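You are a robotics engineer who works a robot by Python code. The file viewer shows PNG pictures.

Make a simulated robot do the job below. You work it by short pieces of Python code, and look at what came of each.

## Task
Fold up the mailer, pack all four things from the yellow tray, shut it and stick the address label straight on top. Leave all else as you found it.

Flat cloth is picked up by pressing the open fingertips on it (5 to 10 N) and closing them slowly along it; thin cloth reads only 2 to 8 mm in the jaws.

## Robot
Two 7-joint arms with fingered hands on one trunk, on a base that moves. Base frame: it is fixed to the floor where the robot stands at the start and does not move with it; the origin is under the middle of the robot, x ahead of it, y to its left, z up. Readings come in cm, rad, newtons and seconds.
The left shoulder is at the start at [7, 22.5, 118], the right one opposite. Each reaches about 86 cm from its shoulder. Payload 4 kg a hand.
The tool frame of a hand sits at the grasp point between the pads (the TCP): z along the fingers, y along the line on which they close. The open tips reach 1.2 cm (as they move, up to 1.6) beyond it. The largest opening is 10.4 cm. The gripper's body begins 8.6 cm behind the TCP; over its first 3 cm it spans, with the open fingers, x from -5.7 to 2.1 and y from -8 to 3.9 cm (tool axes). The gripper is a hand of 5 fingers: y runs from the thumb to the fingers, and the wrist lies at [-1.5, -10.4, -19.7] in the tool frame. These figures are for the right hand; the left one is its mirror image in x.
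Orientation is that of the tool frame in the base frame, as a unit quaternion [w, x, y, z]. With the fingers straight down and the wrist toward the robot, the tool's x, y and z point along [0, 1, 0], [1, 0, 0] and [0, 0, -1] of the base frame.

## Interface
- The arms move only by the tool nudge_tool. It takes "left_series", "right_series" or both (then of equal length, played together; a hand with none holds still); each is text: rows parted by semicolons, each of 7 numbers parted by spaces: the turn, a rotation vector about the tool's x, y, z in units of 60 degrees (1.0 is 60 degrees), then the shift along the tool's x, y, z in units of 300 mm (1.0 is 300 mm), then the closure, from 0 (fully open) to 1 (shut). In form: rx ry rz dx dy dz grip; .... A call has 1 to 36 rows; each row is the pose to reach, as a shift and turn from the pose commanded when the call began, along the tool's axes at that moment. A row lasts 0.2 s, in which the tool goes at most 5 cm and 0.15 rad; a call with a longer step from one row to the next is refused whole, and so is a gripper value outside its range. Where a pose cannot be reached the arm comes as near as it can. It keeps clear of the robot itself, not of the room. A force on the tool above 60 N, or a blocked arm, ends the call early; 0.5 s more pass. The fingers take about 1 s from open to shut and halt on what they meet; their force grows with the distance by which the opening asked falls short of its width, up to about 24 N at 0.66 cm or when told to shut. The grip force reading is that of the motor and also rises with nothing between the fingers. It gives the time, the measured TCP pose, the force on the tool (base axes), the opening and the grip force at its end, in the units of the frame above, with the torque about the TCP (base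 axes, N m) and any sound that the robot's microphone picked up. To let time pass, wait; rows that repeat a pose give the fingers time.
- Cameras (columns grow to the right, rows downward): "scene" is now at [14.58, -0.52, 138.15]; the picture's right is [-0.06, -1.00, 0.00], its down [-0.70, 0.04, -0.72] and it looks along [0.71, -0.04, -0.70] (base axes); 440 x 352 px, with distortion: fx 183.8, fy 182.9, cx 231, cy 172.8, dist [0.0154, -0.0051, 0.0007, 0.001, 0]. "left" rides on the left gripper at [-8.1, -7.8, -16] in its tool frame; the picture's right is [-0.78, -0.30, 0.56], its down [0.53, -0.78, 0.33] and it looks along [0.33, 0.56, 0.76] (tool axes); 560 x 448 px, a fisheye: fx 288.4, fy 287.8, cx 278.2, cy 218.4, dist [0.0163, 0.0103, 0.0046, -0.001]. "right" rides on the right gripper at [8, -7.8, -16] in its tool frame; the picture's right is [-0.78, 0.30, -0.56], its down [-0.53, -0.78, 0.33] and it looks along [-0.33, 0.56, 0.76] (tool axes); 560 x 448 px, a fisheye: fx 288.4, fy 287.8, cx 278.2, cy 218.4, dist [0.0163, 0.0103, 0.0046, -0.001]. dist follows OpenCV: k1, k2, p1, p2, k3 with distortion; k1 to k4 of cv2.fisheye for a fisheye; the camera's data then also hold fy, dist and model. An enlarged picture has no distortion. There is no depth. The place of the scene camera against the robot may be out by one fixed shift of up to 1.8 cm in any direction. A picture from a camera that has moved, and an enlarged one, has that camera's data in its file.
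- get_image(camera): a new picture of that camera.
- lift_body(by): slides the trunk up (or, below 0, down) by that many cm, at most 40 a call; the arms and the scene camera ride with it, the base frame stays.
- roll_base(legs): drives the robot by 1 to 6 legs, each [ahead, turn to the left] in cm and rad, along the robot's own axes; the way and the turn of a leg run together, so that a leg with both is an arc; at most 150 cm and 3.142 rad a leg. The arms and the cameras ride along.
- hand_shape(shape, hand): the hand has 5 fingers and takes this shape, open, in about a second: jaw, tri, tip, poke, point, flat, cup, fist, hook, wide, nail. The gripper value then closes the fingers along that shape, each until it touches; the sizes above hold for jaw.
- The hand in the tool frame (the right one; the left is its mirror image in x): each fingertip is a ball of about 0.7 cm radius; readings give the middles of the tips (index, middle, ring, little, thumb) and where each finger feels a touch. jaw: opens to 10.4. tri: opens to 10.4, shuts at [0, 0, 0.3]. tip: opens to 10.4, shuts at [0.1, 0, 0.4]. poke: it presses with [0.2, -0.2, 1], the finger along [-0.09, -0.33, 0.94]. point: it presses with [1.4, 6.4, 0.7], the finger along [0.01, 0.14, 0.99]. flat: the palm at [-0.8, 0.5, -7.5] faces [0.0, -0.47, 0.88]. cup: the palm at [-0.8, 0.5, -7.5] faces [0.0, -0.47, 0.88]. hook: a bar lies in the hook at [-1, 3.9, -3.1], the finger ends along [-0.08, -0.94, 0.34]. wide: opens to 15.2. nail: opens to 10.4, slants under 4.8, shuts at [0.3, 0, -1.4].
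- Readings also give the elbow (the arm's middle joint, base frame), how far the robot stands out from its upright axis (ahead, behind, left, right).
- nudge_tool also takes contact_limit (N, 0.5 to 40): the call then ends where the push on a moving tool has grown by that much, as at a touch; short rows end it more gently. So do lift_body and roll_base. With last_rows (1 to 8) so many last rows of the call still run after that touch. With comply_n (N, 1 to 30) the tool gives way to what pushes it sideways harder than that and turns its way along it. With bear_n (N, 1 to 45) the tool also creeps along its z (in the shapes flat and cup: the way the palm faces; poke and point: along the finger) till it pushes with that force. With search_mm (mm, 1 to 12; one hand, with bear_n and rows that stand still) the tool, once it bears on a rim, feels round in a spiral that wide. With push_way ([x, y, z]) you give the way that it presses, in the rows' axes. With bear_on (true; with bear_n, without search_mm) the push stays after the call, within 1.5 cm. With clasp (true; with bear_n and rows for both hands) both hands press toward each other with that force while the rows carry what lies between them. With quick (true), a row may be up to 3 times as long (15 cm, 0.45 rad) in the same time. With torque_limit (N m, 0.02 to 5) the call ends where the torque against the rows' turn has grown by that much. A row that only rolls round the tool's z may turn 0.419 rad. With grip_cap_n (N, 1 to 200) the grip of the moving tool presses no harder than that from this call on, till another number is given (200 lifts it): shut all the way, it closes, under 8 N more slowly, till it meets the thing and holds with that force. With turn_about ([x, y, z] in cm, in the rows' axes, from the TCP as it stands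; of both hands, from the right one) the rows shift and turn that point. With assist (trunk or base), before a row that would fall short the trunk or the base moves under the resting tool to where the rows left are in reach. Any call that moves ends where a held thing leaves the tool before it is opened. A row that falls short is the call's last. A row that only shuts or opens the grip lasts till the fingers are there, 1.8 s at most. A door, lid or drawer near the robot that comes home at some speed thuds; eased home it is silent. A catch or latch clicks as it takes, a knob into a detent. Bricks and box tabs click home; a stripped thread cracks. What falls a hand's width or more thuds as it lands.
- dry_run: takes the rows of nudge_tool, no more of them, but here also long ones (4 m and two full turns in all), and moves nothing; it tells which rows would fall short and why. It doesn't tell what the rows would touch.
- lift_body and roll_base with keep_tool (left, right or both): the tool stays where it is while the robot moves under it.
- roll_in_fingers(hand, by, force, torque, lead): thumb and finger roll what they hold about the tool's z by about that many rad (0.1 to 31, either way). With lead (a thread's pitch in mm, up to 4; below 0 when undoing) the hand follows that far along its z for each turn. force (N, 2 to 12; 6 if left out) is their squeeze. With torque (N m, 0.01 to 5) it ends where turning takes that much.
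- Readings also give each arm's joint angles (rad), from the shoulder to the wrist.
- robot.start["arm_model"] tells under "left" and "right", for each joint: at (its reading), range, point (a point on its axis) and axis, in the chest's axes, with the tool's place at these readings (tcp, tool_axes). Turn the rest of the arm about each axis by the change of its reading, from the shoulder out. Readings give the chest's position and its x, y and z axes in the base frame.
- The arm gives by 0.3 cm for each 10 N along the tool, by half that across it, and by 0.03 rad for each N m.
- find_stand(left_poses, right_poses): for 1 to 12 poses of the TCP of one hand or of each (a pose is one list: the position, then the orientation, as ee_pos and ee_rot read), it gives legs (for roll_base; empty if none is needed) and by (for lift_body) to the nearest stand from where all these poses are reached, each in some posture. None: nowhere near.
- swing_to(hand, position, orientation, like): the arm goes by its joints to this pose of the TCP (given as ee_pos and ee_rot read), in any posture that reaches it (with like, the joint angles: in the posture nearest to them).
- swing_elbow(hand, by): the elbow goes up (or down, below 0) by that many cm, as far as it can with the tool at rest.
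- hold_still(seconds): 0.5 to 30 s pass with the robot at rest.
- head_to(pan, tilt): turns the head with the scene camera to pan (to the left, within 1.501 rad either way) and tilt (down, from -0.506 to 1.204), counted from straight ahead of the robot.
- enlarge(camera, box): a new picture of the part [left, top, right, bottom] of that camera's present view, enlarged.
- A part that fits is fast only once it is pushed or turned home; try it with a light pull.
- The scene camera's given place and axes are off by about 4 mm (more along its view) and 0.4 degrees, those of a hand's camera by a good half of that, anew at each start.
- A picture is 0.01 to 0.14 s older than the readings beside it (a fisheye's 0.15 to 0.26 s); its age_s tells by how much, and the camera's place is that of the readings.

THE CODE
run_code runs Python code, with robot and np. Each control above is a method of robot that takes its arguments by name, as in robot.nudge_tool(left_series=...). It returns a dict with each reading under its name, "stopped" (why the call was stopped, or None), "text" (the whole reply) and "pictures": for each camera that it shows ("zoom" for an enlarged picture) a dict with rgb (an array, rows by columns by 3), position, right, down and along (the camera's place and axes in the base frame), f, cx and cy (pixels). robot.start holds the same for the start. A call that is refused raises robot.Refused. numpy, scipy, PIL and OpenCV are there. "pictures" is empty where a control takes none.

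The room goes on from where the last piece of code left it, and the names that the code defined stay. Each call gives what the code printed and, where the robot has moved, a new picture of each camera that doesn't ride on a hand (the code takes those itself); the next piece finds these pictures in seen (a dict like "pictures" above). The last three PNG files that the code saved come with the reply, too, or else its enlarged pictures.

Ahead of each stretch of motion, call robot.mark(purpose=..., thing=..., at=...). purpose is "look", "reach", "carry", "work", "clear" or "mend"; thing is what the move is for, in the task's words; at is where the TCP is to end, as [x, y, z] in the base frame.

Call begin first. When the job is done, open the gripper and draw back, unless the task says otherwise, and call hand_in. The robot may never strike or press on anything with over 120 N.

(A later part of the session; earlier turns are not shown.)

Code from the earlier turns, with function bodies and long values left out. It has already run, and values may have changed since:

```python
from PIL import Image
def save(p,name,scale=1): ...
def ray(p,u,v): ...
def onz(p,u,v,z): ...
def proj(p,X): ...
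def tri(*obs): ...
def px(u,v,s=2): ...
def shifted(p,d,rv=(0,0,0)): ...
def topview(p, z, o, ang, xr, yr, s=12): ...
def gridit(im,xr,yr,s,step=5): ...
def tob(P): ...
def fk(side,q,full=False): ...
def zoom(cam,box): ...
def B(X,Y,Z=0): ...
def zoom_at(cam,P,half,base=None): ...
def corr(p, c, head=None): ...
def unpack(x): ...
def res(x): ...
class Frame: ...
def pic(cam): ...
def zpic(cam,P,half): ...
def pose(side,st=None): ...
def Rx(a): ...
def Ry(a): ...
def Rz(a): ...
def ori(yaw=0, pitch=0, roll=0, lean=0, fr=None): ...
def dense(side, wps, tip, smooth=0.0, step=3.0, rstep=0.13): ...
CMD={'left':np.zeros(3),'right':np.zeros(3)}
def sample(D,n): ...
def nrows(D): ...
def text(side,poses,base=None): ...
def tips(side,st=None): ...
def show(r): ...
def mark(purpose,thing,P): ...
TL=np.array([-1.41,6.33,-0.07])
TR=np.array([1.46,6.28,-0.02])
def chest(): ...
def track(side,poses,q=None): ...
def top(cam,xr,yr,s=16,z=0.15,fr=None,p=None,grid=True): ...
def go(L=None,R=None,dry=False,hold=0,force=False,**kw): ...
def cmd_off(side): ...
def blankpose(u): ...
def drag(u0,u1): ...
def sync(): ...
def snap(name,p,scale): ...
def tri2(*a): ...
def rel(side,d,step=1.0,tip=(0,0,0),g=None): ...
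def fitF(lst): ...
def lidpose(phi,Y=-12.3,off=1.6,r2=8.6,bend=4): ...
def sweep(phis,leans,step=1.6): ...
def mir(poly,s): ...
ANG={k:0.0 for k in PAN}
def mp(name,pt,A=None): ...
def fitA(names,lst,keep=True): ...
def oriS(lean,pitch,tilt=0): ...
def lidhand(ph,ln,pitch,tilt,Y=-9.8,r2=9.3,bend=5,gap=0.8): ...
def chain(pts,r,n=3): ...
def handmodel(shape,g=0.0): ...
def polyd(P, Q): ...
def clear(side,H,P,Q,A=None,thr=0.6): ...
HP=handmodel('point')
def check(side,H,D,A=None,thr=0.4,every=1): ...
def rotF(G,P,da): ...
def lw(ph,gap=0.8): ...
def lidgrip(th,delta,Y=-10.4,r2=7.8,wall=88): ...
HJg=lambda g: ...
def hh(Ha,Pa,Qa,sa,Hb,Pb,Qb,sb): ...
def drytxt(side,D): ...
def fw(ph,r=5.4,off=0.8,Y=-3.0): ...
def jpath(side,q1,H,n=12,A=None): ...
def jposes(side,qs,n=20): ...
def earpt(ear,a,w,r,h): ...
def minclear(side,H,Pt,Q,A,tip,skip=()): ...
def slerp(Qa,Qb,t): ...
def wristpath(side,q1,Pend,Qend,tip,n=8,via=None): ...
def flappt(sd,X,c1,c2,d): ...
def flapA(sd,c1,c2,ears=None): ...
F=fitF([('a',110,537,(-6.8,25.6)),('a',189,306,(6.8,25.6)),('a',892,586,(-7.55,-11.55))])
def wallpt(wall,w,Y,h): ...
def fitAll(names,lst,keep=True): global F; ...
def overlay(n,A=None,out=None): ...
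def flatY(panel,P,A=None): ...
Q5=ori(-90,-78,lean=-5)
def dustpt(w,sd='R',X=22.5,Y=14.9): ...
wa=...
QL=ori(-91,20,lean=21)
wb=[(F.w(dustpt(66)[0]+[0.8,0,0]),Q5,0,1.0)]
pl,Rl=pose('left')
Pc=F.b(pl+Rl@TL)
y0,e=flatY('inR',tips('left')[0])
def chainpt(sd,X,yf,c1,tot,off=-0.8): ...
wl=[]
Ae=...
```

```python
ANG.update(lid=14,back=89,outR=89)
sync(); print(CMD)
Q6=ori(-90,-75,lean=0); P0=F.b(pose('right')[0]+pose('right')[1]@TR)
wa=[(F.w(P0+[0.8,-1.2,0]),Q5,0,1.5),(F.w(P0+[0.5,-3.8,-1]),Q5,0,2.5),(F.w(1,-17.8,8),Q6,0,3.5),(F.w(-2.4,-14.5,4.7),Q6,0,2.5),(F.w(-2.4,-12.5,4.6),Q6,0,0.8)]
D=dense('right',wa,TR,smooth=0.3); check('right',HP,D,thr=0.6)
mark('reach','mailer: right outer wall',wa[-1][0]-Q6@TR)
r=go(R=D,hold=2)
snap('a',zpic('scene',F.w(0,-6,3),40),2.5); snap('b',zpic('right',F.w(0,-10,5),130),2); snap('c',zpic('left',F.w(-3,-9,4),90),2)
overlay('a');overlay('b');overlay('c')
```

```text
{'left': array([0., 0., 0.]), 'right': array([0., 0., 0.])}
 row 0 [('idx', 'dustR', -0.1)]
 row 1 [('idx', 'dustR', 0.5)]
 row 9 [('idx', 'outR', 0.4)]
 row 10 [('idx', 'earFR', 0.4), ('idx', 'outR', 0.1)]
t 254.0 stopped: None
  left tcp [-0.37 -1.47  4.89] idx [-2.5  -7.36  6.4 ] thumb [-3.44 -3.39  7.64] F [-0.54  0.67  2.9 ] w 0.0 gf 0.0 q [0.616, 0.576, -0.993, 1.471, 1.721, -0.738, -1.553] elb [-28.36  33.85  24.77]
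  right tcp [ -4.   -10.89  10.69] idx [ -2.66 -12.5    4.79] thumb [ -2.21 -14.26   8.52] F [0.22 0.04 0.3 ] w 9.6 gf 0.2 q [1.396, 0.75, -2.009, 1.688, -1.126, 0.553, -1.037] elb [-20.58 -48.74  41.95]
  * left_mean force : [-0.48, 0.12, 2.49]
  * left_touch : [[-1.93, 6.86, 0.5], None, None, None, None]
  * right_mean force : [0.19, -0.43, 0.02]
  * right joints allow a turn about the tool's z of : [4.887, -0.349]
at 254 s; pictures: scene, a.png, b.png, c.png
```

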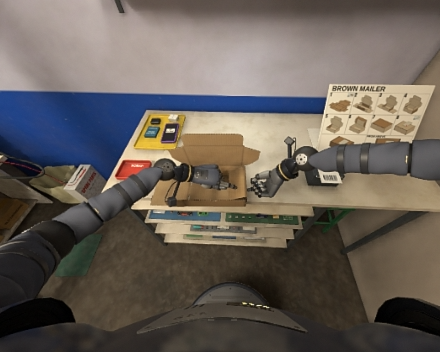

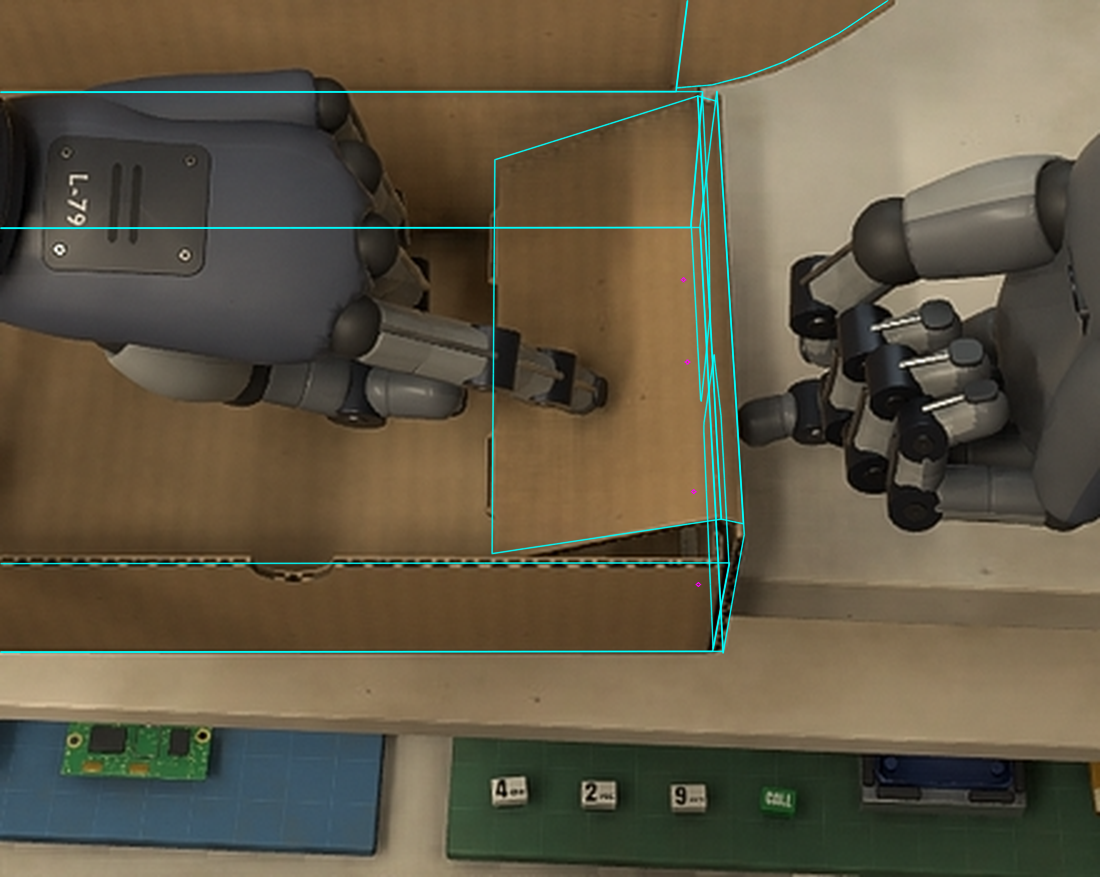

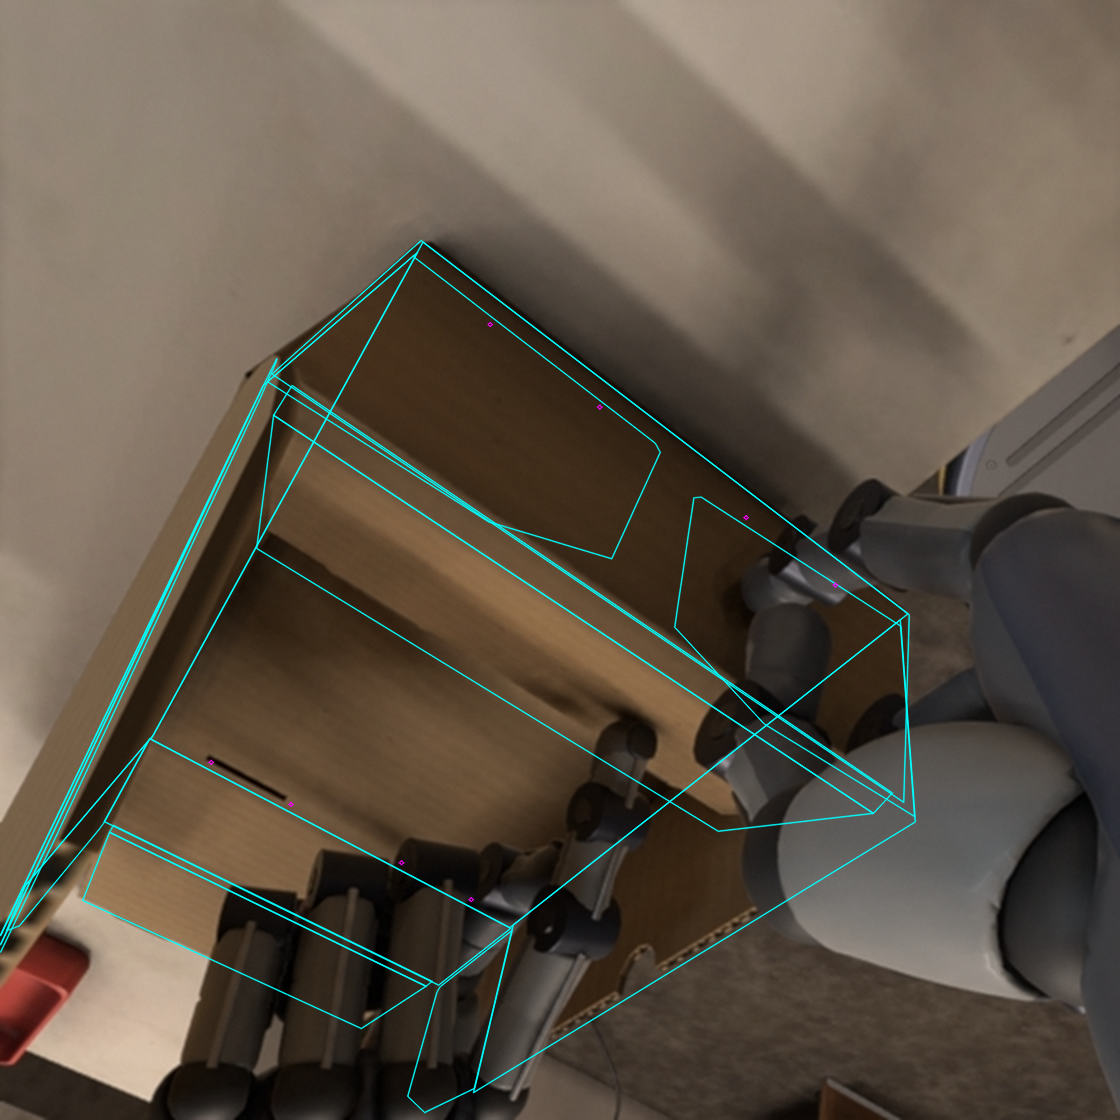

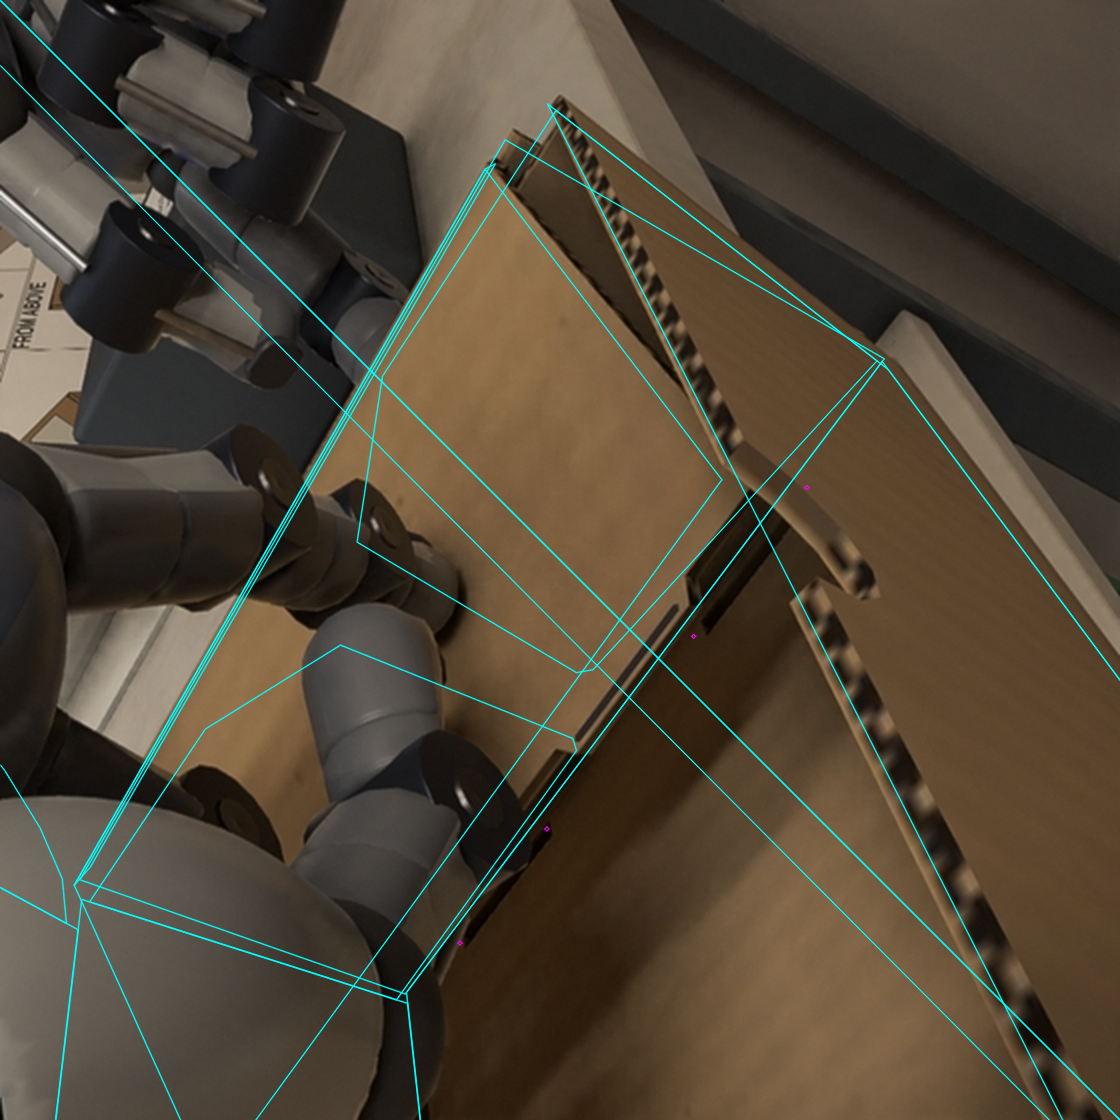

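```python
ANG.update(outR=90)
wl=[]
for tot,yf in((125,-22.6),(138,-22.7),(150,-22.8),(162,-22.9),(172,-22.9)):
    Pe,Ae=chainpt('R',-2.45,yf,90,tot); Q=ori(-91,20-6*(tot-114)/60,lean=21-4*(tot-114)/60); wl.append((F.w(Pe),Q,0,0.7)); print(tot,Pe.round(2),clear('left',HP,F.w(Pe)-Q@TL,Q,Ae,1.0))
mark('work','mailer: right inner wall',wl[-1][0]-Q@TL)
r=go(L=dense('left',wl,TL),R=rel('right',[0,0.15,0]),contact_limit=8,hold=2)
ANG.update(Ae)
snap('a',zpic('scene',F.w(0,-6,3),40),2.5); snap('c',zpic('left',F.w(-3,-9,3),90),2)
overlay('a');overlay('c')
```

```text
125 [-2.45 -7.51  5.69] [('idx', 'inR', -0.1)]
138 [-2.45 -7.83  4.8 ] [('idx', 'inR', -0.1)]
150 [-2.45 -8.31  4.04] [('idx', 'inR', -0.0)]
162 [-2.45 -8.93  3.47] [('idx', 'inR', -0.0)]
172 [-2.45 -9.57  3.18] [('idx', 'earFR', 0.9), ('idx', 'inR', 0.0)]
t 256.3 stopped: None
  left tcp [-0.48 -3.34  1.93] idx [-2.42 -9.24  2.95] thumb [-3.3  -5.64  4.67] F [-0.57  2.76  2.2 ] w 9.61 gf 0.0 q [0.682, 0.515, -1.112, 1.417, 1.574, -0.709, -1.351] elb [-26.28  31.84  24.89]
  right tcp [ -4.03 -10.79  10.85] idx [ -2.69 -12.49   4.65] thumb [ -2.25 -14.17   8.69] F [-0.08 -2.47  0.3 ] w 0.02 gf 0.1 q [1.408, 0.749, -2.016, 1.696, -1.134, 0.553, -1.019] elb [-20.47 -48.94  42.03]
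  * left_mean force : [-0.98, 2.3, 0.88]
  * left_touch : [[-1.0, 6.81, 0.55], None, None, None, None]
  * right_mean force : [0.78, -1.85, 0.48]
  * right_touch : [[1.38, 6.21, 0.35], None, None, None, None]
  * left joints allow a turn about the tool's z of : [3.491, -1.571]
  * right joints allow a turn about the tool's z of : [4.887, -0.349]
at 256 s; pictures: scene, a.png, c.png
```

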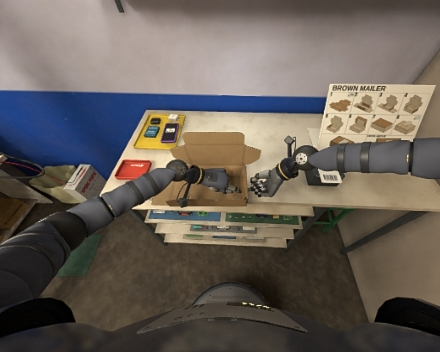

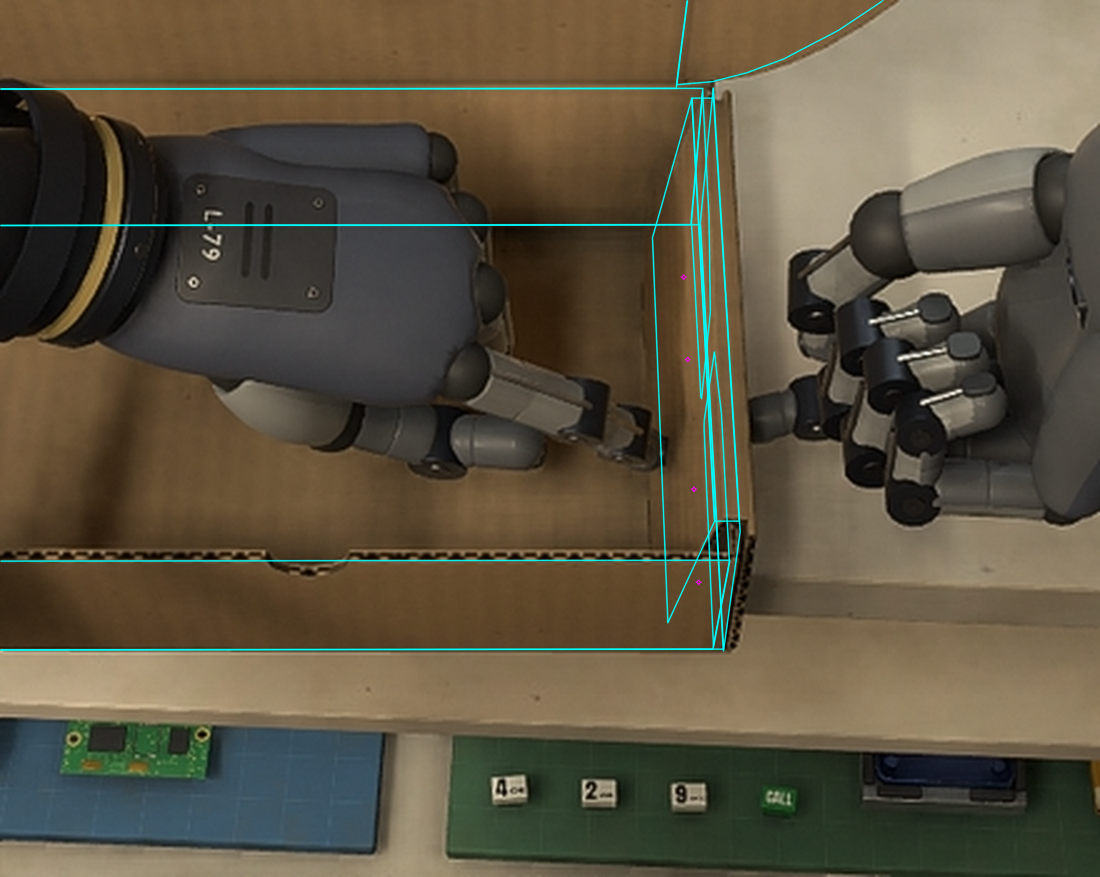

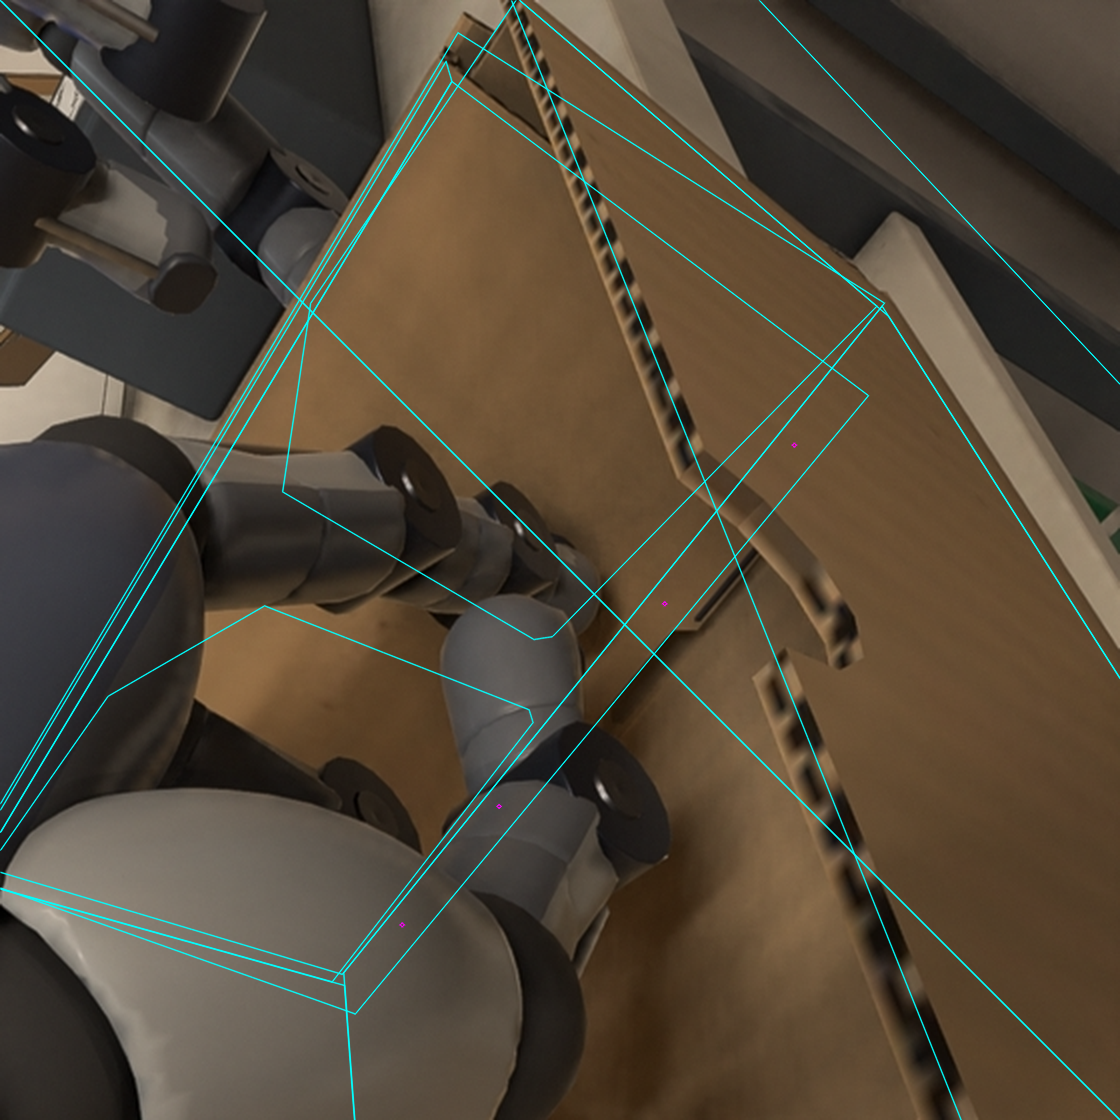

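```python
sync(); print(CMD)
r=go(L=rel('left',[0,-1.7,-0.2],0.35),R=rel('right',[0,0.6,0],0.35),contact_limit=10,hold=2)
ANG.update(stripR=85,inR=93)
snap('a',zpic('scene',F.w(0,-6,3),40),2.5); snap('c',zpic('left',F.w(-3,-9,3),90),2)
```

```text
{'left': array([ 0.08, -0.21,  0.05]), 'right': array([0., 0., 0.])}
t 257.9 stopped: stopped in row 5 (left hand): the force on the tool changed by as much as was asked; the commanded pose now lies on the row's line, as far along as the tool got
  left tcp [-0.42 -3.95  1.74] idx [-2.17 -9.94  2.72] thumb [-3.23 -6.25  4.48] F [0.2  5.45 0.  ] w 9.61 gf 0.0 q [0.688, 0.497, -1.115, 1.407, 1.56, -0.71, -1.339] elb [-25.95  31.61  24.74]
  right tcp [ -3.67 -10.95  10.77] idx [ -2.44 -12.68   4.72] thumb [ -1.91 -14.37   8.66] F [-0.87 -5.26 -0.4 ] w 0.02 gf 0.0 q [1.422, 0.745, -2.03, 1.7, -1.152, 0.55, -0.988] elb [-20.51 -49.    42.6 ]
  * left_touch : [[-0.97, 6.7, 0.56], None, None, None, None]
  * right_touch : [[1.26, 6.22, 0.44], None, None, None, None]
  * left joints allow a turn about the tool's z of : [3.491, -1.571]
  * right joints allow a turn about the tool's z of : [4.887, -0.349]
  * stopped in row 5 (left hand) : the force on the tool changed by as much as was asked; the commanded pose now lies on the row's line, as far along as the tool got
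at 258 s; pictures: scene, a.png, c.png
```

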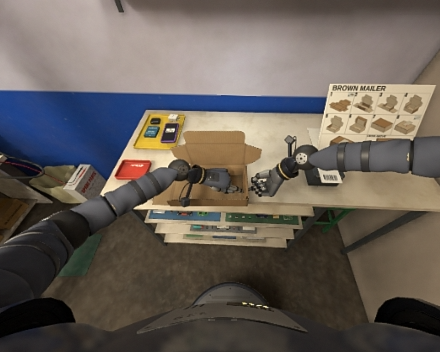

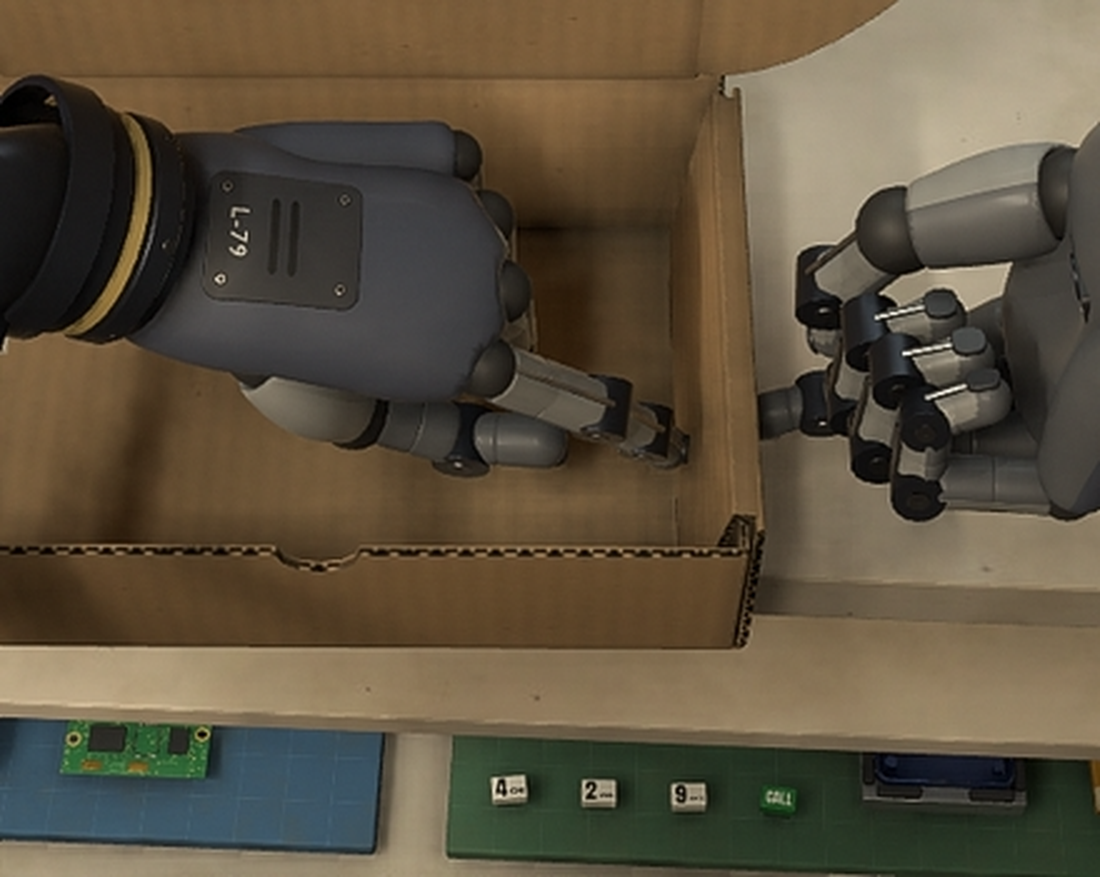

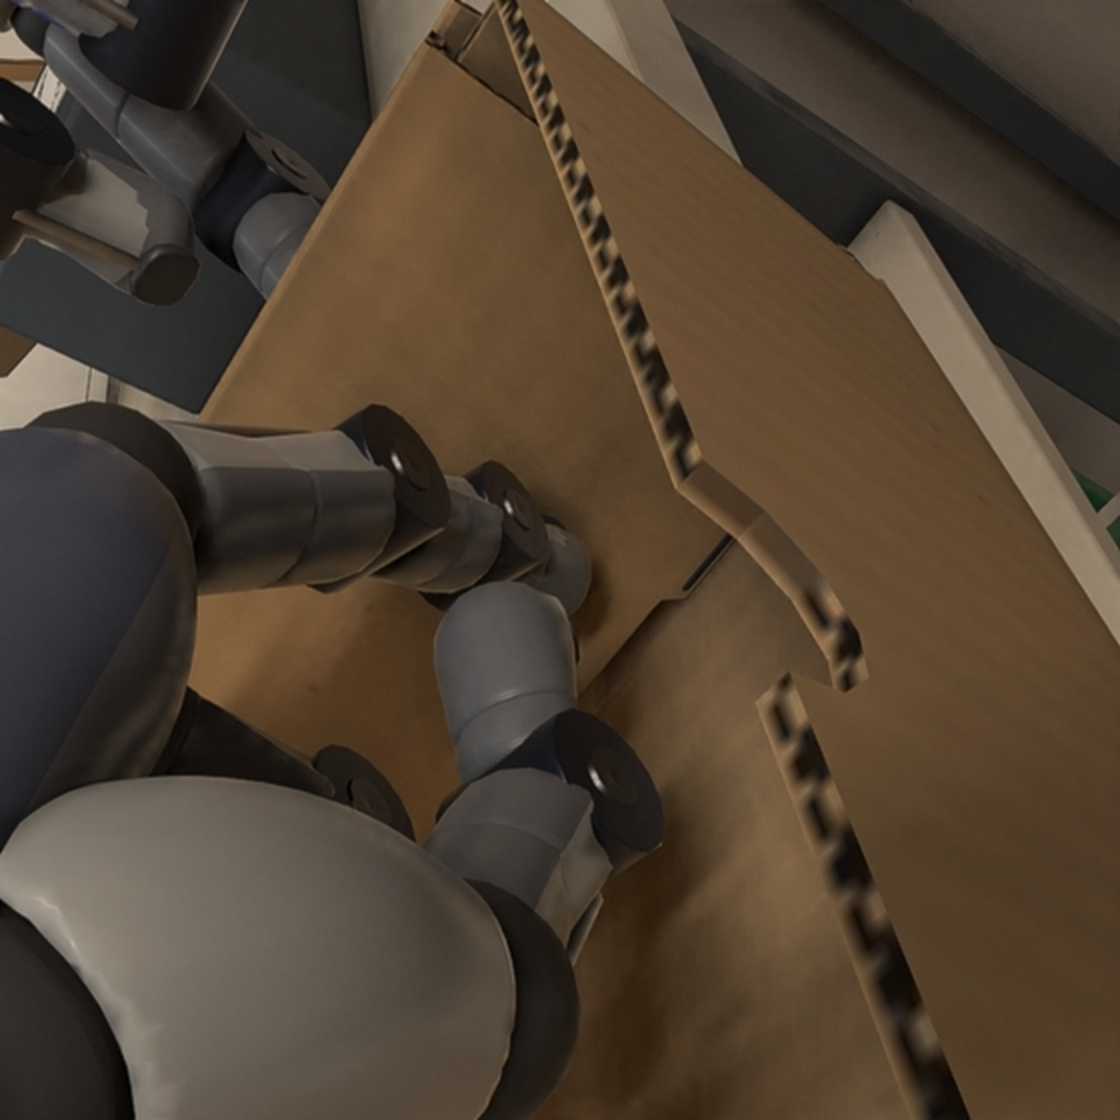

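```python
snap('a',zpic('scene',F.w(-6,-11.3,5),14),2.5); snap('c',zpic('left',F.w(-3,-10.5,0.5),40),2); snap('b',zpic('right',F.w(7,-11.5,6.8),40),2); snap('d',zpic('left',F.w(-7.2,-11.5,7),35),2)
im=Image.new('RGB',(1400,700)); im.paste(Image.open('b.png').resize((700,700)),(0,0)); im.paste(Image.open('d.png').resize((700,700)),(700,0)); im.save('b.png')
import os; os.remove('d.png'); Image.open('a.png').save('a.png'); Image.open('c.png').save('c.png')
```

```text
at 258 s; pictures: b.png, a.png, c.png
```

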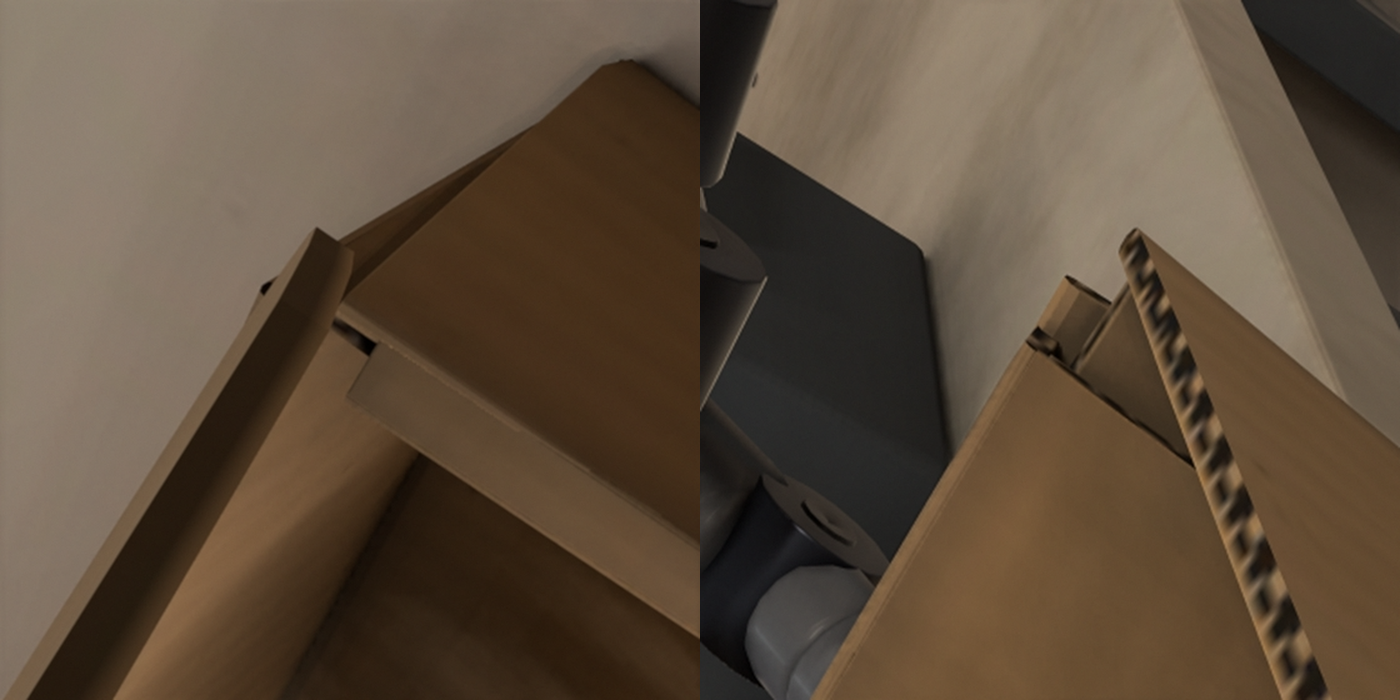

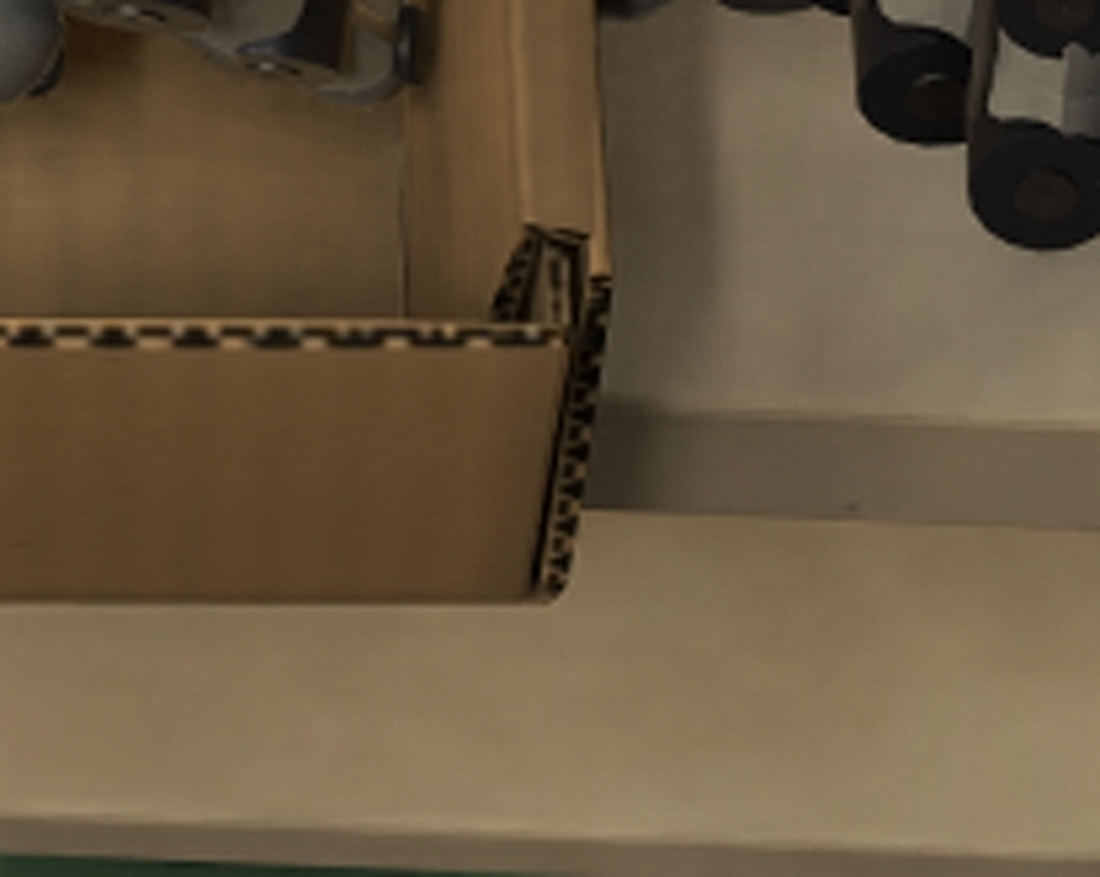

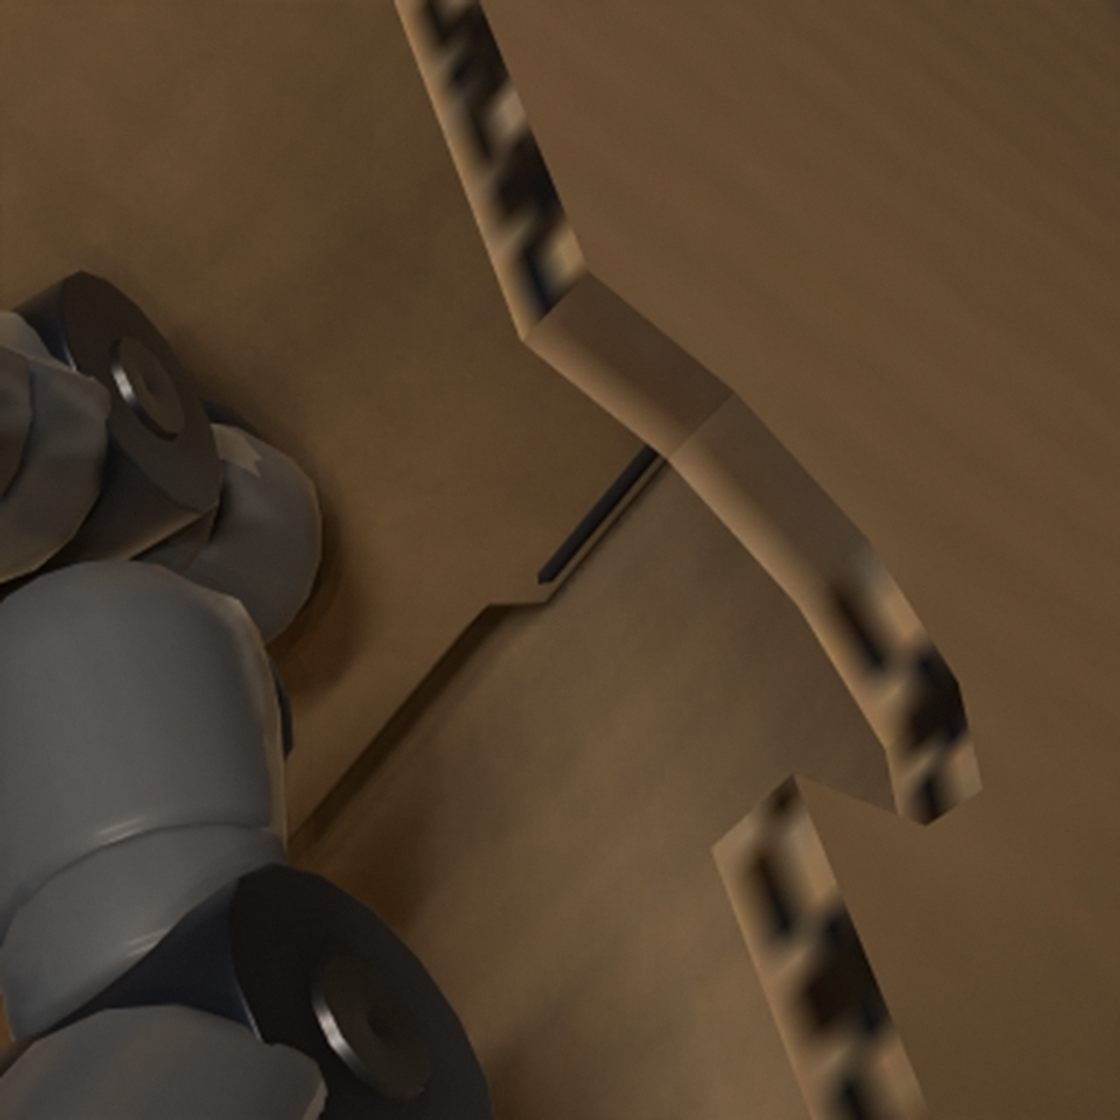

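```python
sync(); print(CMD)
r=go(L=rel('left',[0,-2.0,-0.1],0.3),R=rel('right',[0,1.5,0],0.3),contact_limit=20,hold=2)
snap('a',zpic('scene',F.w(0,-6,3),40),2.5); snap('c',zpic('left',F.w(-3,-10.5,0.5),60),2)
```

```text
{'left': array([-0.02, -0.29,  0.16]), 'right': array([-0.28,  0.08, -0.11])}
t 261.3 stopped: stopped in row 10 (left hand): the force on the tool changed by as much as was asked; the commanded pose now lies on the row's line, as far along as the tool got
  left tcp [-0.26 -4.78  1.59] idx [ -2.09 -11.03   2.74] thumb [-3.09 -7.09  4.32] F [ 2.14 14.47 -2.4 ] w 0.0 gf 0.1 q [0.688, 0.476, -1.115, 1.389, 1.548, -0.707, -1.337] elb [-25.89  30.82  24.14]
  right tcp [ -3.82 -11.3   10.49] idx [ -2.6  -13.23   4.75] thumb [ -2.13 -14.87   8.58] F [ -2.21 -15.07   3.4 ] w 9.55 gf 0.0 q [1.475, 0.716, -2.086, 1.712, -1.218, 0.548, -0.873] elb [-19.57 -48.03  43.67]
  * left_mean force : [-8.89, 21.12, 7.06]
  * left_touch : [[-1.01, 7.33, 0.37], None, None, None, None]
  * right_mean force : [4.54, -18.99, 5.44]
  * right_touch : [[1.33, 5.73, 0.56], None, None, None, None]
  * left joints allow a turn about the tool's z of : [3.316, -1.571]
  * right joints allow a turn about the tool's z of : [4.712, -0.349]
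  * stopped in row 10 (left hand) : the force on the tool changed by as much as was asked; the commanded pose now lies on the row's line, as far along as the tool got
at 261 s; pictures: scene, a.png, c.png
```

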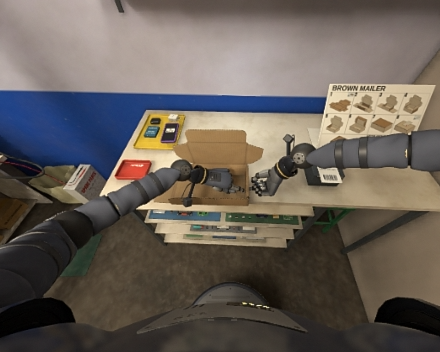

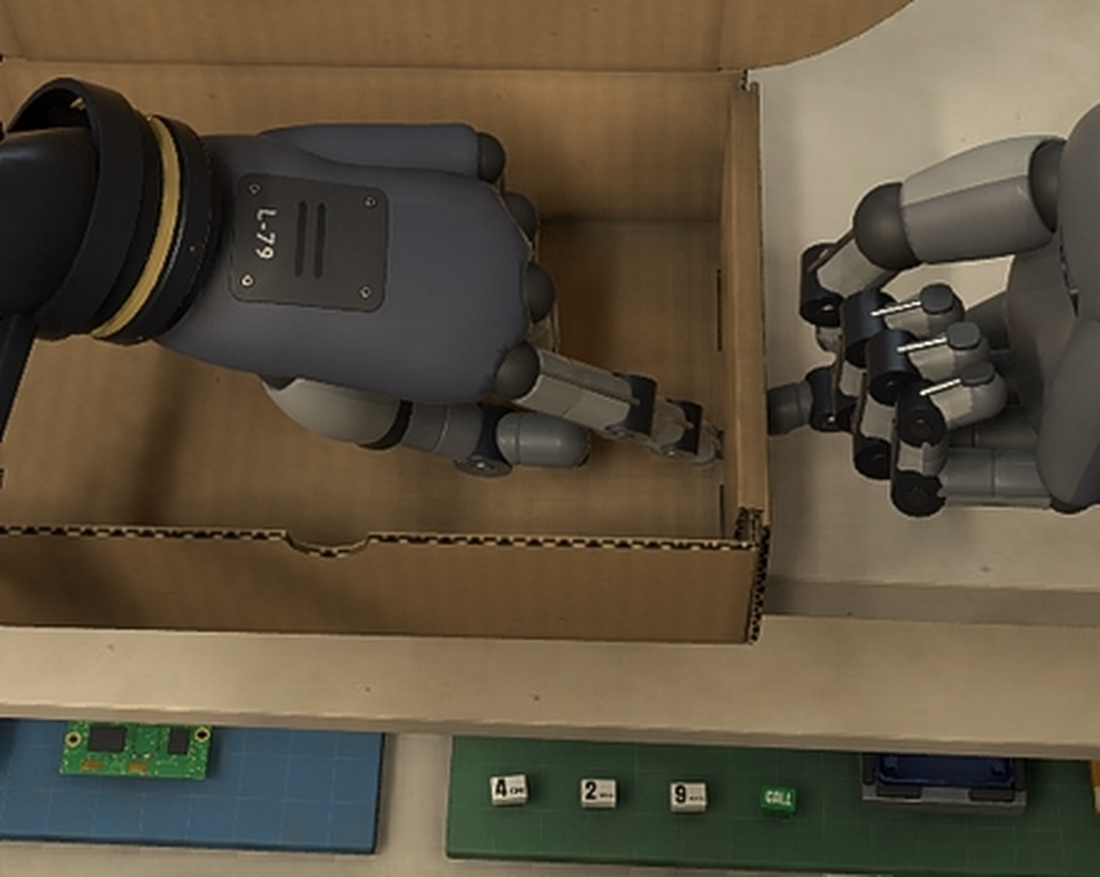

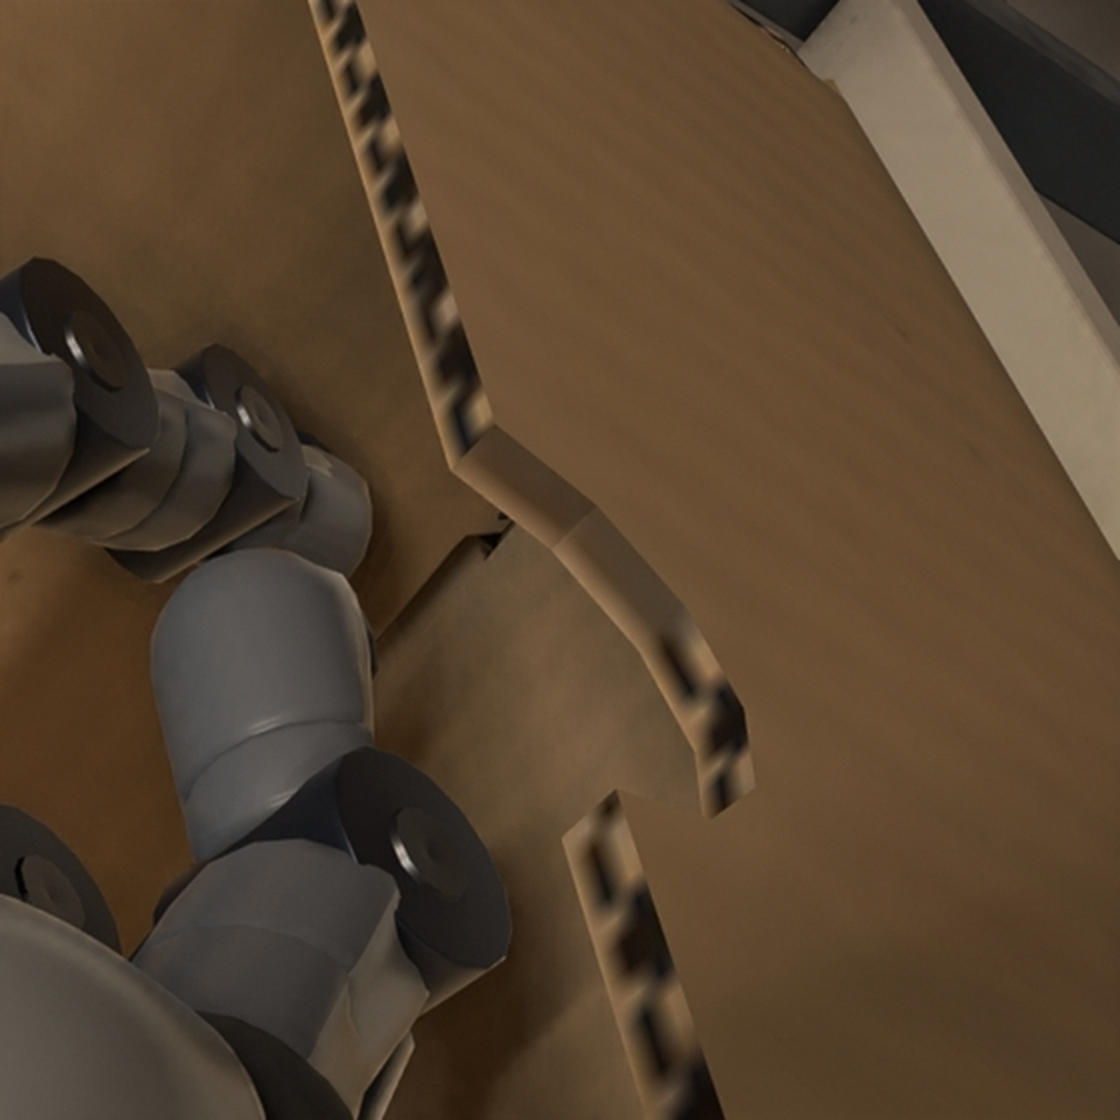

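```python
print(r['text']); print([k for k in robot.start.keys()])
snap('a',zpic('scene',F.w(-6,-11.8,5),14),2.5); snap('c',zpic('left',F.w(-2.3,-11.3,0.3),25),2)
```

```text
clock: 261.3
left_ee_pos: [52.85, 43.17, 86.59]
left_ee_rot: [0.098, 0.976, 0.105, 0.161]
left_contact_force: [-1.9, 14.5, -2.4]
left_mean force: [-8.89, 21.12, 7.06]
left_wrist_torque: [0.04, -0.03, -0.07]
left_grip_width: 0.0
left_gripper_force: 0.1
left_shape: point
left_fingertips: [[-1.25, 6.49, -0.06], [1.04, -0.64, -5.83], [2.5, -1.07, -6.26], [3.71, -0.98, -6.72], [-1.84, 3.12, -2.76]]
left_touch: [[-1.01, 7.33, 0.37], -, -, -, -]
left_joint angles: [0.688, 0.476, -1.115, 1.389, 1.548, -0.707, -1.337]
left_elbow: [18.46, 70.4, 109.14]
right_ee_pos: [51.21, 35.93, 95.49]
right_ee_rot: [-0.572, 0.81, 0.103, -0.077]
right_contact_force: [2.0, -15.1, 3.4]
right_mean force: [4.54, -18.99, 5.44]
right_wrist_torque: [-0.85, -0.13, -0.22]
right_grip_width: 9.55
right_gripper_force: 0.0
right_shape: point
right_fingertips: [[1.29, 6.04, 0.11], [-0.94, -0.67, -5.66], [-2.5, -1.04, -6.34], [-3.71, -0.94, -6.69], [1.77, 2.97, -2.7]]
right_touch: [[1.33, 5.73, 0.56], -, -, -, -]
right_joint angles: [1.475, 0.716, -2.086, 1.712, -1.218, 0.548, -0.873]
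right_elbow: [46.11, -3.71, 128.67]
left joints allow a turn about the tool's z of: [3.316, -1.571]
right joints allow a turn about the tool's z of: [4.712, -0.349]
trunk travel left (down, up): [-81.6, 12.4]
robot x, y, heading: [2.83, 28.54, 0.276]
stands out: [56.3, 27.0, 44.0, 50.8]
chest position: [2.72, 28.4, 132.02]
chest axes: [[0.9616, 0.2745, 0.0004], [-0.2745, 0.9616, 0.0], [-0.0003, -0.0001, 1.0]]
head pan, tilt: [0.0, 0.918]
stopped in row 10 (left hand): the force on the tool changed by as much as was asked; the commanded pose now lies on the row's line, as far along as the tool got
['stopped', 'text', 'clock', 'left_ee_pos', 'left_ee_rot', 'left_contact_force', 'left_wrist_torque', 'left_grip_width', 'left_gripper_force', 'left_shape', 'left_fingertips', 'left_joint angles', 'left_elbow', 'right_ee_pos', 'right_ee_rot', 'right_contact_force', 'right_wrist_torque', 'right_grip_width', 'right_gripper_force', 'right_shape', 'right_fingertips', 'right_joint angles', 'right_elbow', 'trunk travel left (down, up)', 'robot x, y, heading', 'stands out', 'chest position', 'chest axes', 'head pan, tilt', 'pictures', 'arm_model']
at 261 s; pictures: a.png, c.png
```

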